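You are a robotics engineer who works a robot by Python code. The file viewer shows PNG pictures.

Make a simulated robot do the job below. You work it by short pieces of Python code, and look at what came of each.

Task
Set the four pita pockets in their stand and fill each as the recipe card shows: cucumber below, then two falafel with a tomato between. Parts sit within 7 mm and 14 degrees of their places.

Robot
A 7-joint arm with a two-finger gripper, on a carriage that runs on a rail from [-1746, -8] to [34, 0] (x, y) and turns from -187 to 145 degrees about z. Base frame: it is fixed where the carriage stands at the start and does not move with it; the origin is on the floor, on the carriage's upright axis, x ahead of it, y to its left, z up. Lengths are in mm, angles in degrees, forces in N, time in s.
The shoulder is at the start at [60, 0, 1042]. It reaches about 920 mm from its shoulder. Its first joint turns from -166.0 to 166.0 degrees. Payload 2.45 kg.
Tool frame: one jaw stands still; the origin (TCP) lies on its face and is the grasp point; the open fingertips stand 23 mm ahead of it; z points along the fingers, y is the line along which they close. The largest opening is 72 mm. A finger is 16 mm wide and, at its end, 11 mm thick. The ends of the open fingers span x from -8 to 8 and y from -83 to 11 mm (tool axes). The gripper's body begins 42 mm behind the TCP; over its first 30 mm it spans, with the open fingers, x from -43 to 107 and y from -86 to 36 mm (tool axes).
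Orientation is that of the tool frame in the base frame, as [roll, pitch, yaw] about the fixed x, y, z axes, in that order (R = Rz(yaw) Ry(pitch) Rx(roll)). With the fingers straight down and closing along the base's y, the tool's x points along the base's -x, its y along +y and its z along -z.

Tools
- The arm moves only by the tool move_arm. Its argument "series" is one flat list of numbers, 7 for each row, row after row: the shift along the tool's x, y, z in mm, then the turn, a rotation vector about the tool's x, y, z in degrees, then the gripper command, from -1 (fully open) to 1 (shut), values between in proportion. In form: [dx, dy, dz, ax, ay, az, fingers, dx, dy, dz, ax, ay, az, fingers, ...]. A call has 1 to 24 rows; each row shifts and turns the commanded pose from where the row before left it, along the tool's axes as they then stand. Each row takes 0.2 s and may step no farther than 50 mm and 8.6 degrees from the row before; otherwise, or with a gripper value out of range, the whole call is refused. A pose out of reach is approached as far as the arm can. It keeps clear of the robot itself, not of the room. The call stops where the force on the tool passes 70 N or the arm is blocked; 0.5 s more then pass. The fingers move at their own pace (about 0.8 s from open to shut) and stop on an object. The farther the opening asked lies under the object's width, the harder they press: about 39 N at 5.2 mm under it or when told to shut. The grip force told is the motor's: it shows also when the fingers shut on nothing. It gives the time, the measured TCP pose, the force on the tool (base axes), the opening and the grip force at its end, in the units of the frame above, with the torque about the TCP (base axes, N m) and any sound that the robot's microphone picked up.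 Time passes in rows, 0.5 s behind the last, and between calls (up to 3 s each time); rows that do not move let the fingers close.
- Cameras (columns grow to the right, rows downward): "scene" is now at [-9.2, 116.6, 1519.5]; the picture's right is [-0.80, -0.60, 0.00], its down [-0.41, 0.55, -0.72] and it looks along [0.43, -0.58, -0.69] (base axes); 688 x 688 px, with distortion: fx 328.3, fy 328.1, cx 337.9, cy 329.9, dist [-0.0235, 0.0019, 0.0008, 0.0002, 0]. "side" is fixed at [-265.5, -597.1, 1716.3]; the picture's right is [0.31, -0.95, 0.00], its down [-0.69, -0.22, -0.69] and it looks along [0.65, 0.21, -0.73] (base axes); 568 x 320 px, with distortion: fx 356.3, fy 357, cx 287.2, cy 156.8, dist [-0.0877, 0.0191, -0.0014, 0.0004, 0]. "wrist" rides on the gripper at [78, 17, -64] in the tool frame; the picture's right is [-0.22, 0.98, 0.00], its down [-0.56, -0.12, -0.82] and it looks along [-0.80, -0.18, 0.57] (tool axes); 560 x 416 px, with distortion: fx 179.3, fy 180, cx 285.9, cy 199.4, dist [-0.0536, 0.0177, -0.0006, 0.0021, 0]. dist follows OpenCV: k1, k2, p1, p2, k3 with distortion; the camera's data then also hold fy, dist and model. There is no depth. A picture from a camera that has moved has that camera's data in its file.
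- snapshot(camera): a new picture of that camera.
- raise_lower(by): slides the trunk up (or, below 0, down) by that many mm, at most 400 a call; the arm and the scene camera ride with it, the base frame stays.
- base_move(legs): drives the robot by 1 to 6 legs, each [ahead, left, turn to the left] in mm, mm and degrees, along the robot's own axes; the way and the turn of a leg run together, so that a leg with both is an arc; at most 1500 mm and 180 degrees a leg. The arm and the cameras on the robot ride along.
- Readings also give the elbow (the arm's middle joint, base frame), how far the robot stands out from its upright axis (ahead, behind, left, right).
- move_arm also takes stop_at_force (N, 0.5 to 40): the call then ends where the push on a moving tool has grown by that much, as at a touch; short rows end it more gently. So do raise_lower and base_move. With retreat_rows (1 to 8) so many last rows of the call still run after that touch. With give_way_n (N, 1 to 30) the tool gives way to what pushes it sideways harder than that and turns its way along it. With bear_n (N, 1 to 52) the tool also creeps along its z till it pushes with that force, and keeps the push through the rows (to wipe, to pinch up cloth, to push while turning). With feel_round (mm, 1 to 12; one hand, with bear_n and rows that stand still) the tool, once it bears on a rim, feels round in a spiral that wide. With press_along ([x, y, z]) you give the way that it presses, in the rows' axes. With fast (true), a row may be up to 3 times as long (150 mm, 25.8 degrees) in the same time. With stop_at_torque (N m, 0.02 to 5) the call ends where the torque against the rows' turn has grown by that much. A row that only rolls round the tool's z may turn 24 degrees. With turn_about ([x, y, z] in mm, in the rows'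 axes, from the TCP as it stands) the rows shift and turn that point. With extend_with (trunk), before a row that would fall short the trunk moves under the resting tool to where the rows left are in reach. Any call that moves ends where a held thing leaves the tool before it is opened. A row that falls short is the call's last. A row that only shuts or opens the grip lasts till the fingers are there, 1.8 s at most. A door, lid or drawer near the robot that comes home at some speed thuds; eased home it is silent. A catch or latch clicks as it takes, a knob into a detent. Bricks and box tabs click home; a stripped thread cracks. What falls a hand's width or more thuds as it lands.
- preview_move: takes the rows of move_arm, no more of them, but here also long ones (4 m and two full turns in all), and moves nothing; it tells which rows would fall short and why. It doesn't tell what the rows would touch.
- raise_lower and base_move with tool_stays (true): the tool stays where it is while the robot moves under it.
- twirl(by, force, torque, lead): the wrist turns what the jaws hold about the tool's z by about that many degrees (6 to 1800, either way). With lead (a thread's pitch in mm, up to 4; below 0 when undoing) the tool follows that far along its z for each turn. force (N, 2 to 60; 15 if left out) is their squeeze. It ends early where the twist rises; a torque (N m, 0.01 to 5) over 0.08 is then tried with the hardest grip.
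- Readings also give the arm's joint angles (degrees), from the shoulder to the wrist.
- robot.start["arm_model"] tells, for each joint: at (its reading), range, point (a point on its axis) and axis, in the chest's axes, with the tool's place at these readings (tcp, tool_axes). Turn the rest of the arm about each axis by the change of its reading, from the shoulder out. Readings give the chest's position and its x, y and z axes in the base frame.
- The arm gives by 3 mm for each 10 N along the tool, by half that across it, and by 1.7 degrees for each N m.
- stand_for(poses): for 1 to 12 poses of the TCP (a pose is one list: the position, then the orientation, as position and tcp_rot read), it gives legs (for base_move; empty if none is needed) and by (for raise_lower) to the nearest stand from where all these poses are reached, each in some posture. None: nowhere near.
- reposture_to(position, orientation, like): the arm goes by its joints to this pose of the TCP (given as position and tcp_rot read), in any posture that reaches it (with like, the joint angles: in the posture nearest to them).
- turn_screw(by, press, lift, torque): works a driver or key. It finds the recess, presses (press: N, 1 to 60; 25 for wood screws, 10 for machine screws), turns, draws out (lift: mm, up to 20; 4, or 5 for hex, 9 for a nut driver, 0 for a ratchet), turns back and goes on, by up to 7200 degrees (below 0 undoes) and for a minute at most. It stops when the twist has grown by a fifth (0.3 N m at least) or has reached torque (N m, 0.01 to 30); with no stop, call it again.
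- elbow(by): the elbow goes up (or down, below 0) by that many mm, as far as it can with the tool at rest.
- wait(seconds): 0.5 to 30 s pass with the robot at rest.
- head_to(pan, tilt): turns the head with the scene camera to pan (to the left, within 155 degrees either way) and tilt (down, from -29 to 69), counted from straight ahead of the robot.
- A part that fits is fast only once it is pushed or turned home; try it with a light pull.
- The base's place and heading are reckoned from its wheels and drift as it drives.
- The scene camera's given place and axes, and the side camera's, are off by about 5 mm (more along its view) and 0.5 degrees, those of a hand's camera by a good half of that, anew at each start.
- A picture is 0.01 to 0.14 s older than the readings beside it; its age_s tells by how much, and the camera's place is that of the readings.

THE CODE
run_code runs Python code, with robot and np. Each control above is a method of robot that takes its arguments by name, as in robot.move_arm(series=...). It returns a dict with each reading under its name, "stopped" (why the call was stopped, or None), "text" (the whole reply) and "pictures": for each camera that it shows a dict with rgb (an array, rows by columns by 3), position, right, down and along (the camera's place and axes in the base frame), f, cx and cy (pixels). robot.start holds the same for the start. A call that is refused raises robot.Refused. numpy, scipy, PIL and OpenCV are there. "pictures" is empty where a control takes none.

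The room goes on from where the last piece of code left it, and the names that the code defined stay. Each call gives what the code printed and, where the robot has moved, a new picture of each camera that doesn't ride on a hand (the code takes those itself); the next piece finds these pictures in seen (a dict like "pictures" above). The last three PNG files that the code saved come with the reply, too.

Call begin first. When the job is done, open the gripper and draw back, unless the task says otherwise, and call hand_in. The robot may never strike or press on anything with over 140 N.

Request:
begin()

```text
The code runs in /workdir/runs/start0.
time: 0.0
position: [-34.7, -429.1, 1132.8]
tcp_rot: [-179.9, -0.1, 180.0]
wrist_force: [-0.3, -0.2, -0.7]
moment: [0.01, 0.0, 0.0]
width: 72.0
grasp_force: 0.0
joint angles: [118.7, 14.4, 19.8, 103.5, -26.2, 74.3, -117.7]
elbow: [6.2, -124.1, 1426.2]
trunk travel left (down, up): [-525.0, 65.0]
robot x, y, heading: [1.0, 1.2, -0.2]
stands out: [245.0, 1956.0, 218.0, 515.0]
chest position: [-1.2, 0.0, 1042.8]
chest axes: [[1.0, 0.0, 0.0], [0.0, 1.0, 0.0], [0.0, 0.0, 1.0]]
head pan, tilt: [-53.2, 43.7]
at 0 s; pictures: scene, side
```

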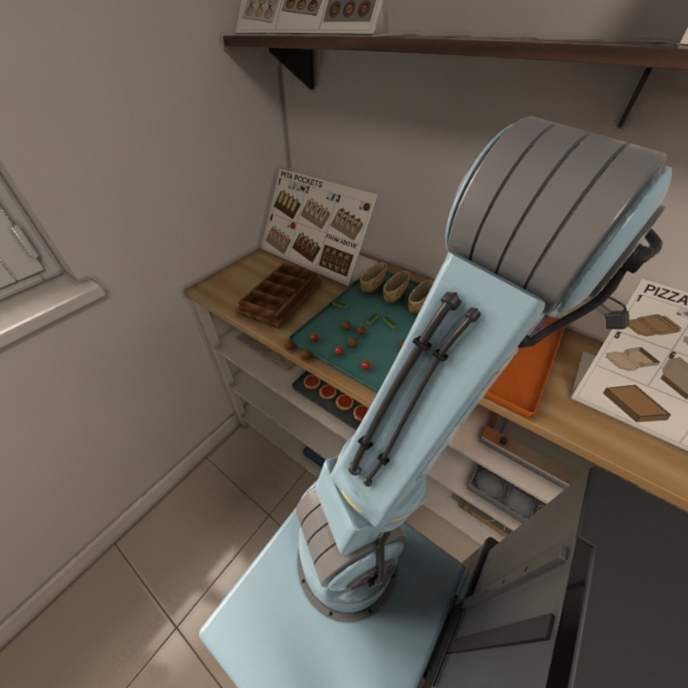

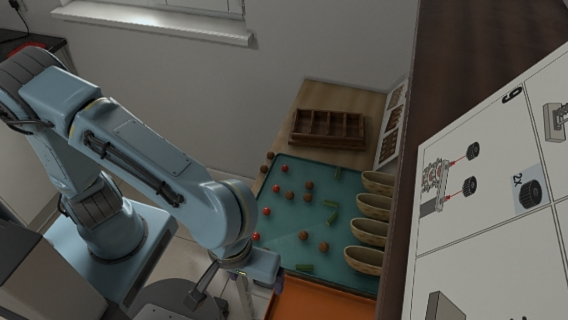

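```python
import numpy as np, cv2, json
from PIL import Image
print({k:(v if k!='pictures' else list(v.keys())) for k,v in robot.start.items() if k not in('text',)})
w=robot.snapshot(camera='wrist')
print(w.keys())
for k,v in w['pictures'].items():
    print(k,{a:b for a,b in v.items() if a!='rgb'})
def save(img,name,s=1,crop=None):
    im=Image.fromarray(img)
    if crop: im=im.crop(crop)
    im=im.resize((int(im.width*s),int(im.height*s)),Image.LANCZOS)
    im.save(name)
save(w['pictures']['wrist']['rgb'],'w.png',2)
P=robot.start['pictures']
save(P['scene']['rgb'],'s.png',4,(220,150,470,420))
save(P['side']['rgb'],'d.png',4,(220,70,440,320))
```

```text
{'stopped': None, 'time': 0.0, 'position': [-34.7, -429.1, 1132.8], 'tcp_rot': [-179.9, -0.1, 180.0], 'wrist_force': [-0.3, -0.2, -0.7], 'moment': [0.01, 0.0, 0.0], 'width': 72.0, 'grasp_force': 0.0, 'joint angles': [118.7, 14.4, 19.8, 103.5, -26.2, 74.3, -117.7], 'elbow': [6.2, -124.1, 1426.2], 'trunk travel left (down, up)': [-525.0, 65.0], 'robot x, y, heading': [1.0, 1.2, -0.2], 'stands out': [245.0, 1956.0, 218.0, 515.0], 'chest position': [-1.2, 0.0, 1042.8], 'chest axes': [[1.0, 0.0, 0.0], [0.0, 1.0, 0.0], [0.0, 0.0, 1.0]], 'head pan, tilt': [-53.2, 43.7], 'pictures': ['scene', 'wrist', 'side'], 'arm_model': {'at': [118.66, 14.35, 19.84, 103.47, -26.17, 74.34, -117.7], 'range': [[-164.0, 164.0], [-84.0, 118.0], [-147.0, 147.0], [2.0, 147.0], [-164.0, 164.0], [-164.0, 164.0], [-172.0, 172.0]], 'point': [[60.0, 0.0, -168.4], [60.0, 0.0, 0.0], [45.5, -26.5, 118.0], [6.4, -125.1, 384.3], [-10.4, -233.6, 371.3], [-34.2, -428.7, 271.6], [-34.2, -428.7, 201.6]], 'axis': [[0.0, 0.0, -1.0], [0.8775, -0.4796, 0.0], [-0.1189, -0.2175, 0.9688], [0.9831, -0.1627, 0.0841], [-0.1078, -0.8852, -0.4525], [0.7666, -0.4028, -0.5],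 [0.0001, -0.0001, -1.0]], 'slides': [False, False, False, False, False, False, False], 'tcp': [-34.2, -428.7, 90.0], 'tool_axes': [[-1.0, 0.0004, -0.0001], [0.0004, 1.0, -0.0001], [0.0001, -0.0001, -1.0]]}}
dict_keys(['stopped', 'text', 'taken', 'pictures'])
wrist {'position': array([-110.7, -411.8, 1197.2]), 'right': array([ 2.167e-01,  9.763e-01, -9.000e-04]), 'down': array([ 0.5602, -0.1236,  0.8191]), 'along': array([ 0.7996, -0.1779, -0.5737]), 'f': 179.3, 'cx': 285.9, 'cy': 199.4, 'fy': 180.0, 'dist': array([-0.0536,  0.0177, -0.0006,  0.0021,  0.    ]), 'model': 'radial', 'age_s': 0.017}
at 0 s; pictures: w.png, s.png, d.png
```

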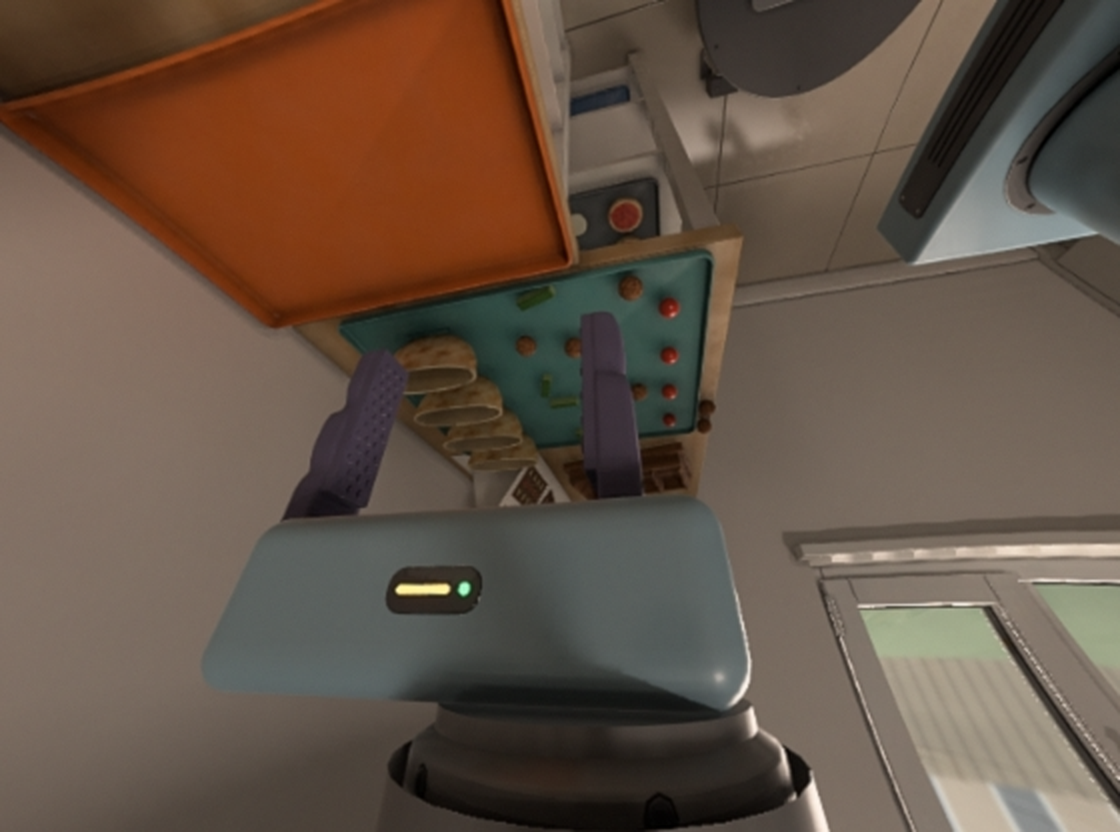

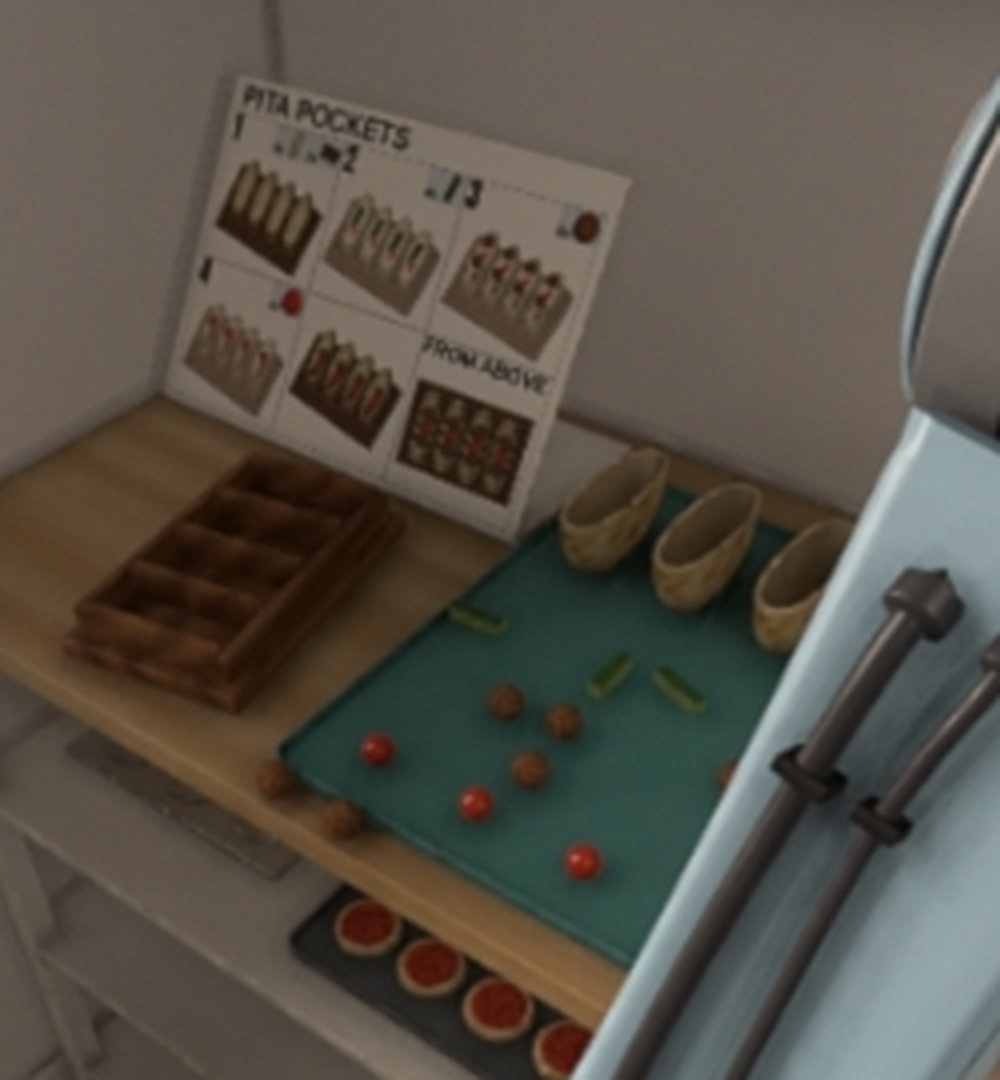

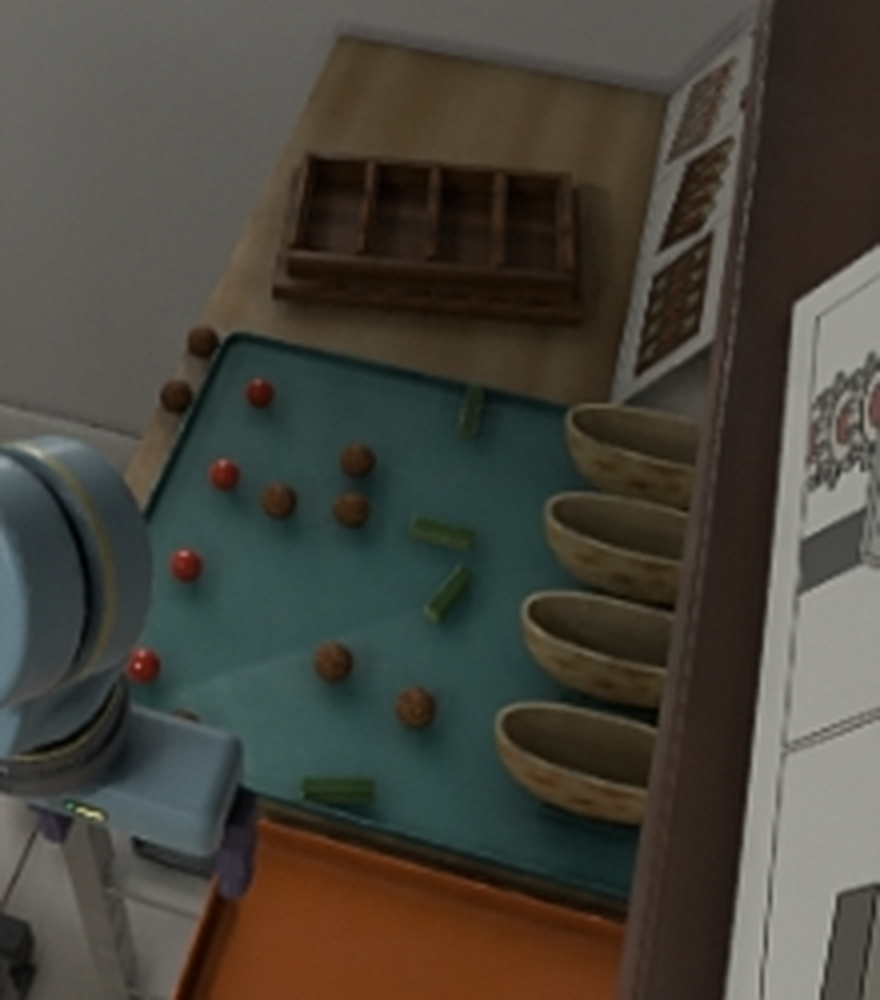

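```python
from scipy.spatial.transform import Rotation as Rot
from scipy.optimize import least_squares
np.set_printoptions(precision=2,suppress=True,linewidth=160)
def Kof(c): return np.array([[c['f'],0,c['cx']],[0,c.get('fy',c['f']),c['cy']],[0,0,1.]])
def Rc(c):
    M=np.array([c['right'],c['down'],c['along']],float)
    u,s,vt=np.linalg.svd(M); return u@vt
def ray(c,u,v):
    p=cv2.undistortPointsIter(np.array([[[u,v]]],float),Kof(c),np.array(c['dist'],float),None,None,(3,100,1e-9))[0,0]
    d=Rc(c).T@np.array([p[0],p[1],1]); return np.array(c['position'],float),d/np.linalg.norm(d)
def proj(c,X):
    X=np.atleast_2d(np.array(X,float)); Y=(X-np.array(c['position']))@Rc(c).T
    p,_=cv2.projectPoints(Y,np.zeros(3),np.zeros(3),Kof(c),np.array(c['dist'],float)); return p[:,0]
def onz(c,u,v,z):
    o,d=ray(c,u,v); return o+d*(z-o[2])/d[2]
def tri(obs):
    A=np.zeros((3,3));b=np.zeros(3)
    for c,u,v in obs:
        o,d=ray(c,u,v);M=np.eye(3)-np.outer(d,d);A+=M;b+=M@o
    X=np.linalg.solve(A,b)
    return X,[np.round(proj(c,X)[0]-[u,v],1) for c,u,v in obs]
S0=P['scene'];D0=P['side'];W0=w['pictures']['wrist']
def s_(x,y): return (S0,220+(x+.5)/4-.5,150+(y+.5)/4-.5)
def d_(x,y): return (D0,220+(x+.5)/4-.5,70+(y+.5)/4-.5)
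def w_(x,y): return (W0,(x+.5)/2-.5,(y+.5)/2-.5)
for n,o in dict(t1=[s_(377,749),d_(259,392),w_(670,420)],t2=[s_(476,803),d_(224,473),w_(670,392)],t3=[s_(582,862),d_(186,565),w_(669,355)],t4=[d_(143,665),w_(669,308)],
  f1=[s_(275,779),d_(202,341),w_(704,425)],f2=[s_(342,819),d_(176,396),w_(708,408)],f3=[s_(505,702),d_(357,460)],f4=[s_(564,721),d_(351,509)],f5=[s_(530,769),d_(279,500)],f6=[d_(333,662),w_(574,347)],f7=[d_(415,707),w_(526,346)],
  st1=[s_(68,645),d_(297,175)],st2=[s_(237,708),d_(273,297)],st3=[s_(404,525),d_(582,320)],stt=[s_(220,665),d_(289,254)],stt2=[s_(78,605),d_(306,155)],
  p1=[s_(562,520),d_(567,425)],p2=[s_(655,560),d_(546,515)],p3=[s_(756,600),d_(523,615)],card=[s_(512,540),d_(612,402)]).items():
    print(n,*tri(o))
for n,o in dict(cardTL=s_(238,76),cardTR=s_(630,178),cardBL=s_(163,392)).items():
    print(n,ray(*o))
```

```text
t1 [ 434.4  -360.8   877.07] [array([-0.8, -0.9]), array([0. , 1.6]), array([0.4, 0.5])]
t2 [ 348.93 -361.09  878.15] [array([-0.9, -1.2]), array([-0.1,  1.7]), array([0.5, 0.3])]
t3 [ 264.62 -362.    876.55] [array([-0.8, -1.3]), array([-0.1,  1.5]), array([0.6, 0. ])]
t4 [ 183.61 -362.21  876.1 ] [array([0.3, 0.3]), array([0.5, 0.2])]
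f1 [ 474.99 -299.55  872.53] [array([-1. , -0.8]), array([0.3, 2. ]), array([0.7, 0.8])]
f2 [ 413.18 -299.08  874.27] [array([-0.9, -1.1]), array([0. , 1.5]), array([0.5, 0.2])]
f3 [ 390.04 -451.    880.92] [array([-0.8, -1.3]), array([-0.5,  1.4])]
f4 [ 344.5  -459.19  881.57] [array([-0.8, -1.2]), array([-0.5,  1.3])]
f5 [ 336.9  -406.65  880.75] [array([-0.8, -1.2]), array([-0.5,  1.3])]
f6 [ 225.51 -483.09  874.88] [array([0.3, 0.5]), array([0.5, 0.4])]
f7 [ 209.34 -543.76  875.31] [array([0.2, 0.4]), array([0.3, 0.3])]
st1 [ 698.08 -308.85  875.29] [array([-0.9, -1.3]), array([-0.3,  1.3])]
st2 [ 544.54 -335.65  873.49] [array([-0.6, -0.9]), array([-0.3,  0.9])]
st3 [ 595.23 -587.83  872.61] [array([-0.9, -1.4]), array([-0.5,  1.7])]
stt [ 564.93 -342.21  902.73] [array([-1.1, -1.8]), array([-0.5,  1.7])]
stt2 [ 687.96 -320.22  910.55] [array([-0.7, -1.1]), array([-0.2,  1. ])]
p1 [ 437.02 -596.24  930.95] [array([0.4, 0.7]), array([ 0.3, -0.8])]
p2 [ 353.51 -596.63  929.59] [array([0.5, 0.7]), array([ 0.3, -0.9])]
p3 [ 269.28 -597.48  930.52] [array([0.7, 1. ]), array([ 0.5, -1.2])]
card [ 509.79 -625.1   873.71] [array([-1.1, -1.8]), array([-0.7,  2.1])]
cardTL (array([  -9.2,  116.6, 1519.5]), array([ 0.69, -0.66, -0.29]))
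cardTR (array([  -9.2,  116.6, 1519.5]), array([ 0.47, -0.81, -0.36]))
cardBL (array([  -9.2,  116.6, 1519.5]), array([ 0.69, -0.54, -0.48]))
at 0 s; pictures: none, as the robot has not moved
```

```python
def plane(c,p,q):
    o,a=ray(c,*p);_,b=ray(c,*q);n=np.cross(a,b);n/=np.linalg.norm(n);return n,n@o
def line2(pl1,pl2,xs):
    for x in xs:
        A=np.array([pl1[0],pl2[0],[1,0,0]]);print(np.linalg.solve(A,[pl1[1],pl2[1],x]))
print('shelf');line2(plane(S0,(226,37),(680,44)),plane(D0,(420,5),(377,310)),[0,300,700])
print('card bottom');
for s in [s_(163,392),s_(512,540)]: print(onz(*s,862))
print(tri([s_(163,392),d_(667,93)]))
print('table corner',tri([(S0,184,291),d_(338,36)]))
for y in [-640,-660,-680,-700]:
    for s in [s_(238,76),s_(630,178)]:
        o,d=ray(*s);print(o+d*(y-o[1])/d[1])
ST={'r':robot.start,'g':-1.0}
def Rof(rpy): return Rot.from_euler('xyz',rpy,degrees=True).as_matrix()
def cur():
    r=ST['r'];return np.array(r['position'],float),Rof(r['tcp_rot'])
def Rd(yaw,tilt=0,roll=0):
    # fingers down; tool x points along base direction 'yaw'; then tilt about tool y, roll about tool x
    c,s=np.cos(np.radians(yaw)),np.sin(np.radians(yaw))
    R=np.array([[c,s,0],[s,-c,0],[0,0,-1.]])
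    return R@Rot.from_euler('y',tilt,degrees=True).as_matrix()@Rot.from_euler('x',roll,degrees=True).as_matrix()
def rows_to(p0,R0,p1,R1,g,step=40,astep=8):
    p0=np.array(p0,float);p1=np.array(p1,float)
    rv=Rot.from_matrix(R0.T@R1).as_rotvec()
    n=int(max(1,np.ceil(np.linalg.norm(p1-p0)/step),np.ceil(np.degrees(np.linalg.norm(rv))/astep)))
    rows=[];R=R0
    for i in range(n):
        rows.append(list(R.T@(p1-p0)/n)+list(np.degrees(rv)/n)+[g]);R=R@Rot.from_rotvec(rv/n).as_matrix()
    return rows
def show(r):
    print('t',r['time'],'pos',r['position'],'rot',r['tcp_rot'],'F',r['wrist_force'],'w',r['width'],'gf',r['grasp_force'],'J',r['joint angles'],'stop',r['stopped'], r.get('sound',''))
def flat(rows): return [float(x) for r in rows for x in r]
def prev(p,R):
    p0,R0=cur();rows=rows_to(p0,R0,p,R,ST['g'],80,16);r=robot.preview_move(series=flat(rows));print(r['text'])
print(Rd(180))
prev([330,-420,1100],Rd(180))
prev([600,-500,1060],Rd(100))
```

```text
shelf
[   0.   -624.03 1505.07]
[ 300.   -624.23 1501.5 ]
[ 700.   -624.51 1496.75]
card bottom
[ 930.6  -627.99  862.  ]
[ 510.16 -632.34  862.  ]
(array([ 921.76, -617.35,  878.01]), [array([-1.1, -1.9]), array([-0.5,  2. ])])
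table corner (array([ 935.63, -279.82,  863.78]), [array([-1.2, -1.7]), array([-0.3,  1.6])])
[ 785.99 -640.   1181.68]
[ 428.31 -640.   1184.63]
[ 807.01 -660.   1172.75]
[ 439.87 -660.   1175.77]
[ 828.03 -680.   1163.82]
[ 451.44 -680.   1166.92]
[ 849.05 -700.   1154.89]
[ 463.   -700.   1158.07]
[[-1.  0.  0.]
 [ 0.  1.  0.]
 [ 0.  0. -1.]]
every row is in reach
would fall short: row 9 (row 9: the arm is stretched; short by 41.0 mm and 5.0 degrees; no clear posture reaches the last pose from here; it does with the tool turned by [-17.0, -25.0, 0.0] degrees about the base axes; with extend_with the robot looks for a place from which the rows are in reach)
at 0 s; pictures: scene, side
```

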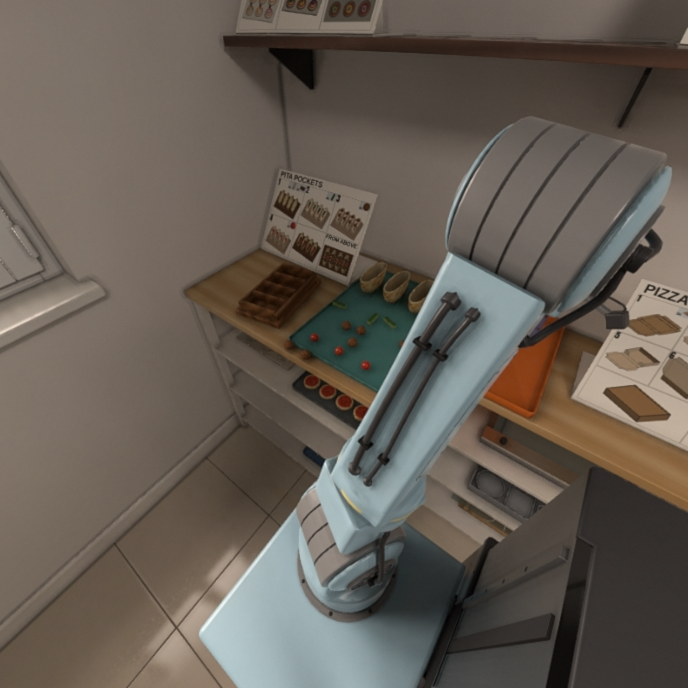

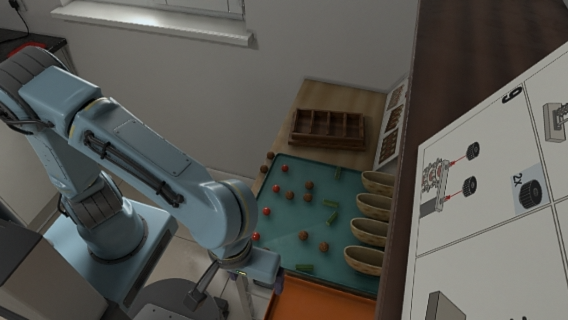

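```python
def rpy(R): return [float(x) for x in Rot.from_matrix(R).as_euler('xyz',degrees=True)]
for ps in ([[620,-360,930]],[[630,-480,930]],[[640,-545,930]],[[640,-545,930],[200,-650,930],[180,-360,880]]):
    for yaw in (190,100):
        r=robot.stand_for(poses=[list(map(float,p))+rpy(Rd(yaw)) for p in ps]);print(ps,yaw,r['text'])
AM=robot.start['arm_model']
def fk(q):
    T=np.eye(4);pts=[]
    for i in range(7):
        a=np.array(AM['axis'][i]);a=a/np.linalg.norm(a);p=np.array(AM['point'][i])
        pts.append((T@np.r_[p,1])[:3])
        M=np.eye(4);M[:3,:3]=Rot.from_rotvec(a*np.radians(q[i]-AM['at'][i])).as_matrix();M[:3,3]=p-M[:3,:3]@p
        T=T@M
    return (T@np.r_[AM['tcp'],1])[:3],T[:3,:3]@np.array(AM['tool_axes']).T,np.array(pts)
for q4 in (2,10,20,30,40,60):
    q=list(AM['at']);q[3]=q4;p,R,pts=fk(q);print(q4,np.linalg.norm(pts[5]-pts[1]))
```

```text
[[620, -360, 930]] 190 legs: [[31.6, 0.1, 0.0]]
by: 0.0
[[620, -360, 930]] 100 legs: [[31.6, 0.1, 0.0]]
by: 0.0
[[630, -480, 930]] 190 legs: None
by: None
[[630, -480, 930]] 100 legs: None
by: None
[[640, -545, 930]] 190 legs: None
by: None
[[640, -545, 930]] 100 legs: None
by: None
[[640, -545, 930], [200, -650, 930], [180, -360, 880]] 190 legs: None
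by: None
[[640, -545, 930], [200, -650, 930], [180, -360, 880]] 100 legs: None
by: None
2 731.2450041760605
10 733.9428493903473
20 732.3487448198249
30 725.2501843254652
40 712.7032535174895
60 671.7044800210716
at 0 s; pictures: scene, side
```

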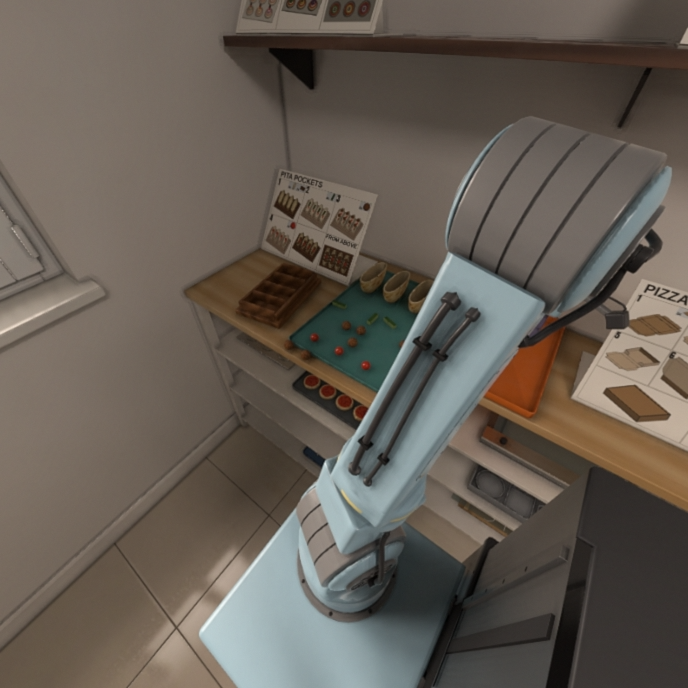

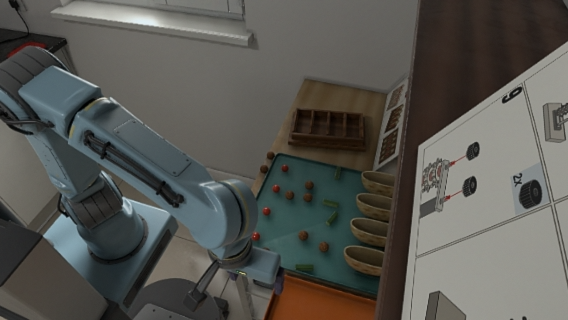

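```python
def upd(r):
    ST['r']=r;show(r);return r
r=upd(robot.base_move(legs=[[31,0,0]]));print(r['text'])
r=upd(robot.raise_lower(by=55));print(r['text'])
def go(p,R=None,g=None,step=40,astep=8,hold=0,**kw):
    p0,R0=cur()
    if R is None:R=R0
    if g is None:g=ST['g']
    ST['g']=g
    rows=rows_to(p0,R0,p,R,g,step,astep)+[[0,0,0,0,0,0,g]]*hold
    for i in range(0,len(rows),24):
        r=robot.move_arm(series=flat(rows[i:i+24]),**kw);ST['r']=r
        if r['stopped']:break
    show(r)
    p1,R1=cur();print('   err',p1-np.array(p),np.degrees(Rot.from_matrix(R1@R.T).as_rotvec()))
    return r
def snap(cam='wrist'): return robot.snapshot(camera=cam)['pictures'][cam]
r=go([330,-430,1080],Rd(180));print(r['text'])
W1=snap();save(W1['rgb'],'w.png',2)
```

```text
t 1.0 pos [-3.1, -428.6, 1132.3] rot [-179.9, -0.1, 180.0] F [-1.1, 0.3, 0.2] w 72.0 gf 0.0 J [118.7, 14.4, 19.8, 103.5, -26.2, 74.3, -117.7] stop None 
time: 1.0
position: [-3.1, -428.6, 1132.3]
tcp_rot: [-179.9, -0.1, 180.0]
wrist_force: [-1.1, 0.3, 0.2]
moment: [0.02, -0.02, -0.02]
width: 72.0
grasp_force: 0.0
joint angles: [118.7, 14.4, 19.8, 103.5, -26.2, 74.3, -117.7]
elbow: [35.4, -124.3, 1424.5]
trunk travel left (down, up): [-525.0, 65.0]
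robot x, y, heading: [33.9, -0.6, 0.2]
stands out: [219.0, 1987.0, 219.0, 515.0]
chest position: [30.6, -0.6, 1041.3]
chest axes: [[1.0, 0.0, -0.0003], [0.0, 1.0, 0.0], [0.0003, 0.0, 1.0]]
head pan, tilt: [-53.2, 43.7]
t 2.3 pos [-3.4, -429.6, 1187.0] rot [-179.9, -0.1, 180.0] F [0.4, 0.1, 0.4] w 72.0 gf 0.0 J [118.9, 14.4, 20.2, 103.4, -26.3, 74.5, -117.6] stop None 
time: 2.3
position: [-3.4, -429.6, 1187.0]
tcp_rot: [-179.9, -0.1, 180.0]
wrist_force: [0.4, 0.1, 0.4]
moment: [-0.01, -0.01, 0.03]
width: 72.0
grasp_force: 0.0
joint angles: [118.9, 14.4, 20.2, 103.4, -26.3, 74.5, -117.6]
elbow: [35.4, -124.6, 1481.9]
trunk travel left (down, up): [-580.0, 10.0]
robot x, y, heading: [34.0, -0.6, 0.2]
stands out: [219.0, 1987.0, 219.0, 515.0]
chest position: [30.1, 1.0, 1096.8]
chest axes: [[1.0, 0.0, 0.0], [0.0, 1.0, 0.0], [0.0, 0.0, 1.0]]
head pan, tilt: [-53.2, 43.7]
t 4.6 pos [330.3, -428.9, 1080.6] rot [-179.9, -0.2, 180.0] F [-0.8, 0.1, -0.3] w 72.0 gf 0.0 J [78.6, 29.1, 24.6, 102.7, -31.3, 60.3, -63.4] stop None 
   err [0.3 1.1 0.6] [-0.1  0.2  0. ]
time: 4.6
position: [330.3, -428.9, 1080.6]
tcp_rot: [-179.9, -0.2, 180.0]
wrist_force: [-0.8, 0.1, -0.3]
moment: [0.0, 0.0, 0.05]
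width: 72.0
grasp_force: 0.0
joint angles: [78.6, 29.1, 24.6, 102.7, -31.3, 60.3, -63.4]
elbow: [151.3, -220.7, 1436.0]
joints allow a turn about the tool's z of: [360.0, -130.0]
trunk travel left (down, up): [-580.0, 10.0]
robot x, y, heading: [34.0, -0.6, 0.2]
stands out: [363.0, 1987.0, 219.0, 516.0]
chest position: [30.2, 0.4, 1096.1]
chest axes: [[1.0, -0.0001, 0.0004], [0.0001, 1.0, -0.0002], [-0.0004, 0.0002, 1.0]]
head pan, tilt: [-53.2, 43.7]
at 5 s; pictures: scene, side, w.png
```

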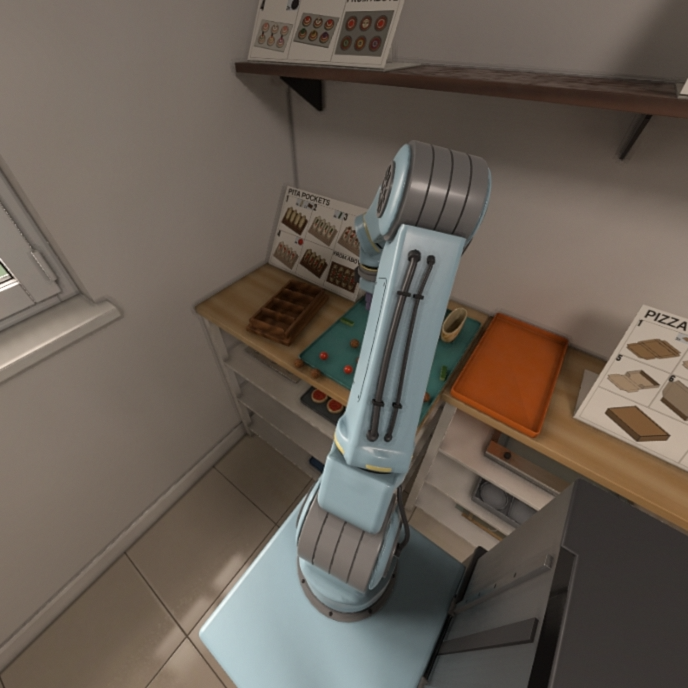

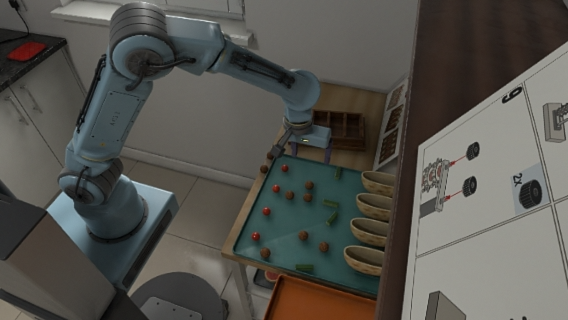

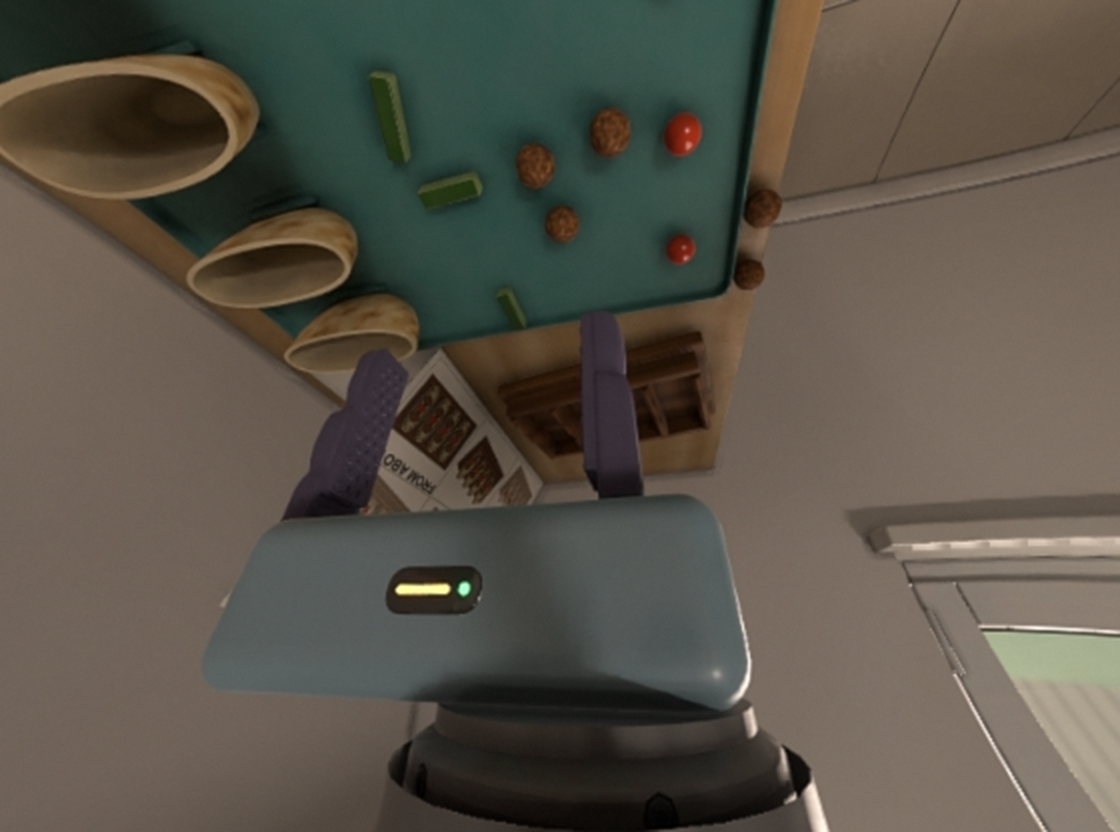

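```python
D1=seen['side'];S1=seen['scene']
r=go([480,-480,1100],Rd(130,-25))
prev([620,-610,1070],Rd(110,-45))
r=go([620,-610,1070],Rd(110,-45))
W2=snap();save(W2['rgb'][::-1,::-1].copy(),'w.png',2.5)
```

```text
t 6.5 pos [481.1, -480.2, 1100.1] rot [179.6, 25.2, 129.8] F [0.0, 0.1, -0.1] w 72.0 gf 0.1 J [57.9, 33.4, 10.1, 91.4, -18.9, 35.6, -2.3] stop None 
   err [ 1.1 -0.2  0.1] [ 0.08 -0.41 -0.03]
every row is in reach
t 8.1 pos [620.7, -607.4, 1070.2] rot [-179.9, 44.8, 110.1] F [-0.3, -0.4, 0.3] w 72.0 gf 0.0 J [39.8, 60.3, -14.2, 49.2, -22.5, 36.3, 27.2] stop None 
   err [0.7 2.6 0.2] [0.16 0.14 0.03]
at 8 s; pictures: scene, side, w.png
```

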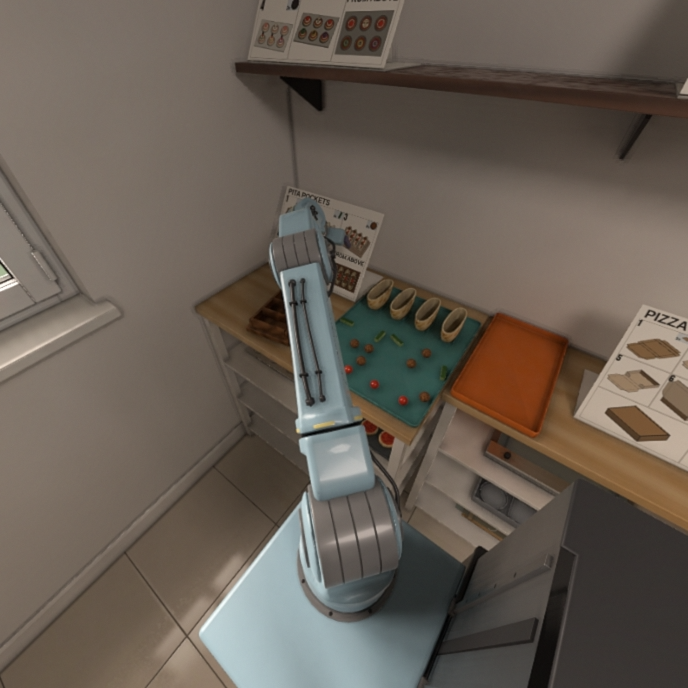

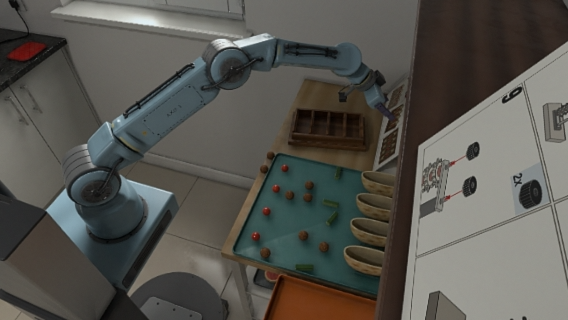

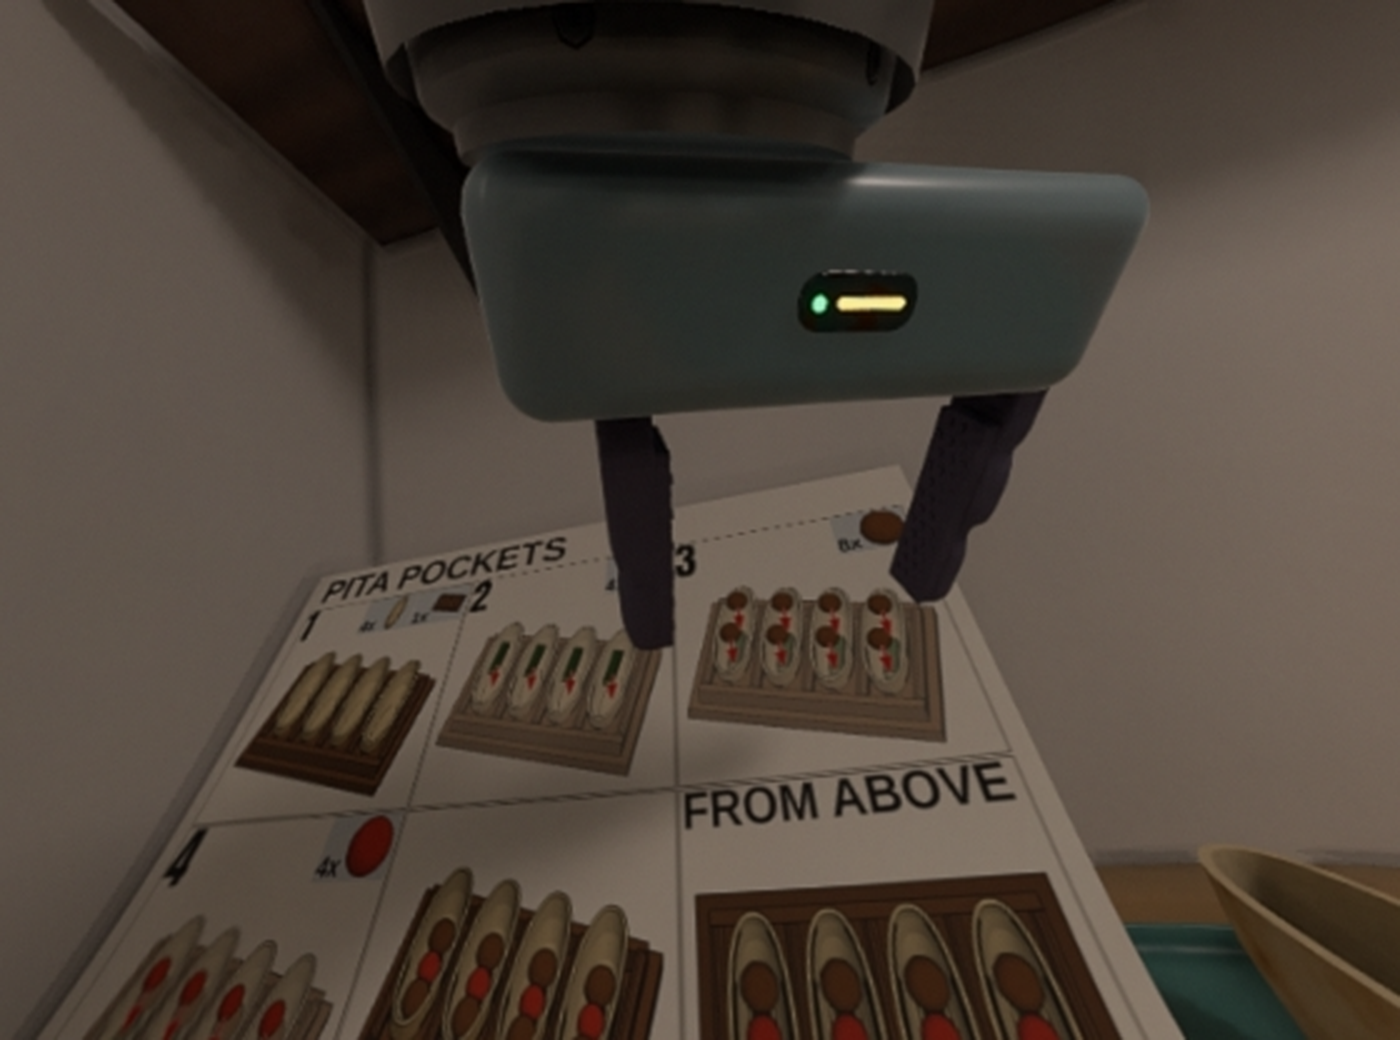

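```python
prev([620,-590,1010],Rd(110,-35))
r=go([615,-585,1010],Rd(110,-36))
W3=snap();save(W3['rgb'][::-1,::-1].copy(),'w.png',2.5)
def warp(c,O,ex,ey,w,h,s):
    O=np.array(O,float);ex=np.array(ex,float);ey=np.array(ey,float)
    uu,vv=np.meshgrid(np.arange(int(w*s))/s,np.arange(int(h*s))/s)
    X=O+uu[...,None]*ex+vv[...,None]*ey
    Y=(X-np.array(c['position']))@Rc(c).T
    x=Y[...,0]/Y[...,2];y=Y[...,1]/Y[...,2];r2=x*x+y*y;k1,k2,p1,p2,k3=c['dist']
    f=1+k1*r2+k2*r2*r2
    u=c['f']*(x*f+2*p1*x*y+p2*(r2+2*x*x))+c['cx'];v=c.get('fy',c['f'])*(y*f+p1*(r2+2*y*y)+2*p2*x*y)+c['cy']
    u[Y[...,2]<1]=-10
    return cv2.remap(c['rgb'],u.astype(np.float32),v.astype(np.float32),cv2.INTER_CUBIC)
def bright(im,g=1.6): return np.clip(im.astype(float)*g,0,255).astype(np.uint8)
ey=np.array([0,0.5,-0.866])
save(bright(warp(W3,[940,-785,1130],[-1,0,0],ey,440,320,3.2)),'c3.png')
save(bright(warp(W2,[940,-785,1130],[-1,0,0],ey,440,320,3.2)),'c2.png')
```

```text
every row is in reach
t 8.8 pos [613.1, -585.3, 1009.4] rot [179.9, 36.2, 110.0] F [0.3, 0.5, -0.3] w 72.0 gf 0.2 J [40.5, 61.9, -11.0, 53.1, -20.7, 38.4, 24.6] stop None 
   err [-1.9 -0.3 -0.6] [-0.16 -0.14  0.06]
at 9 s; pictures: scene, side, w.png, c3.png, c2.png
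```

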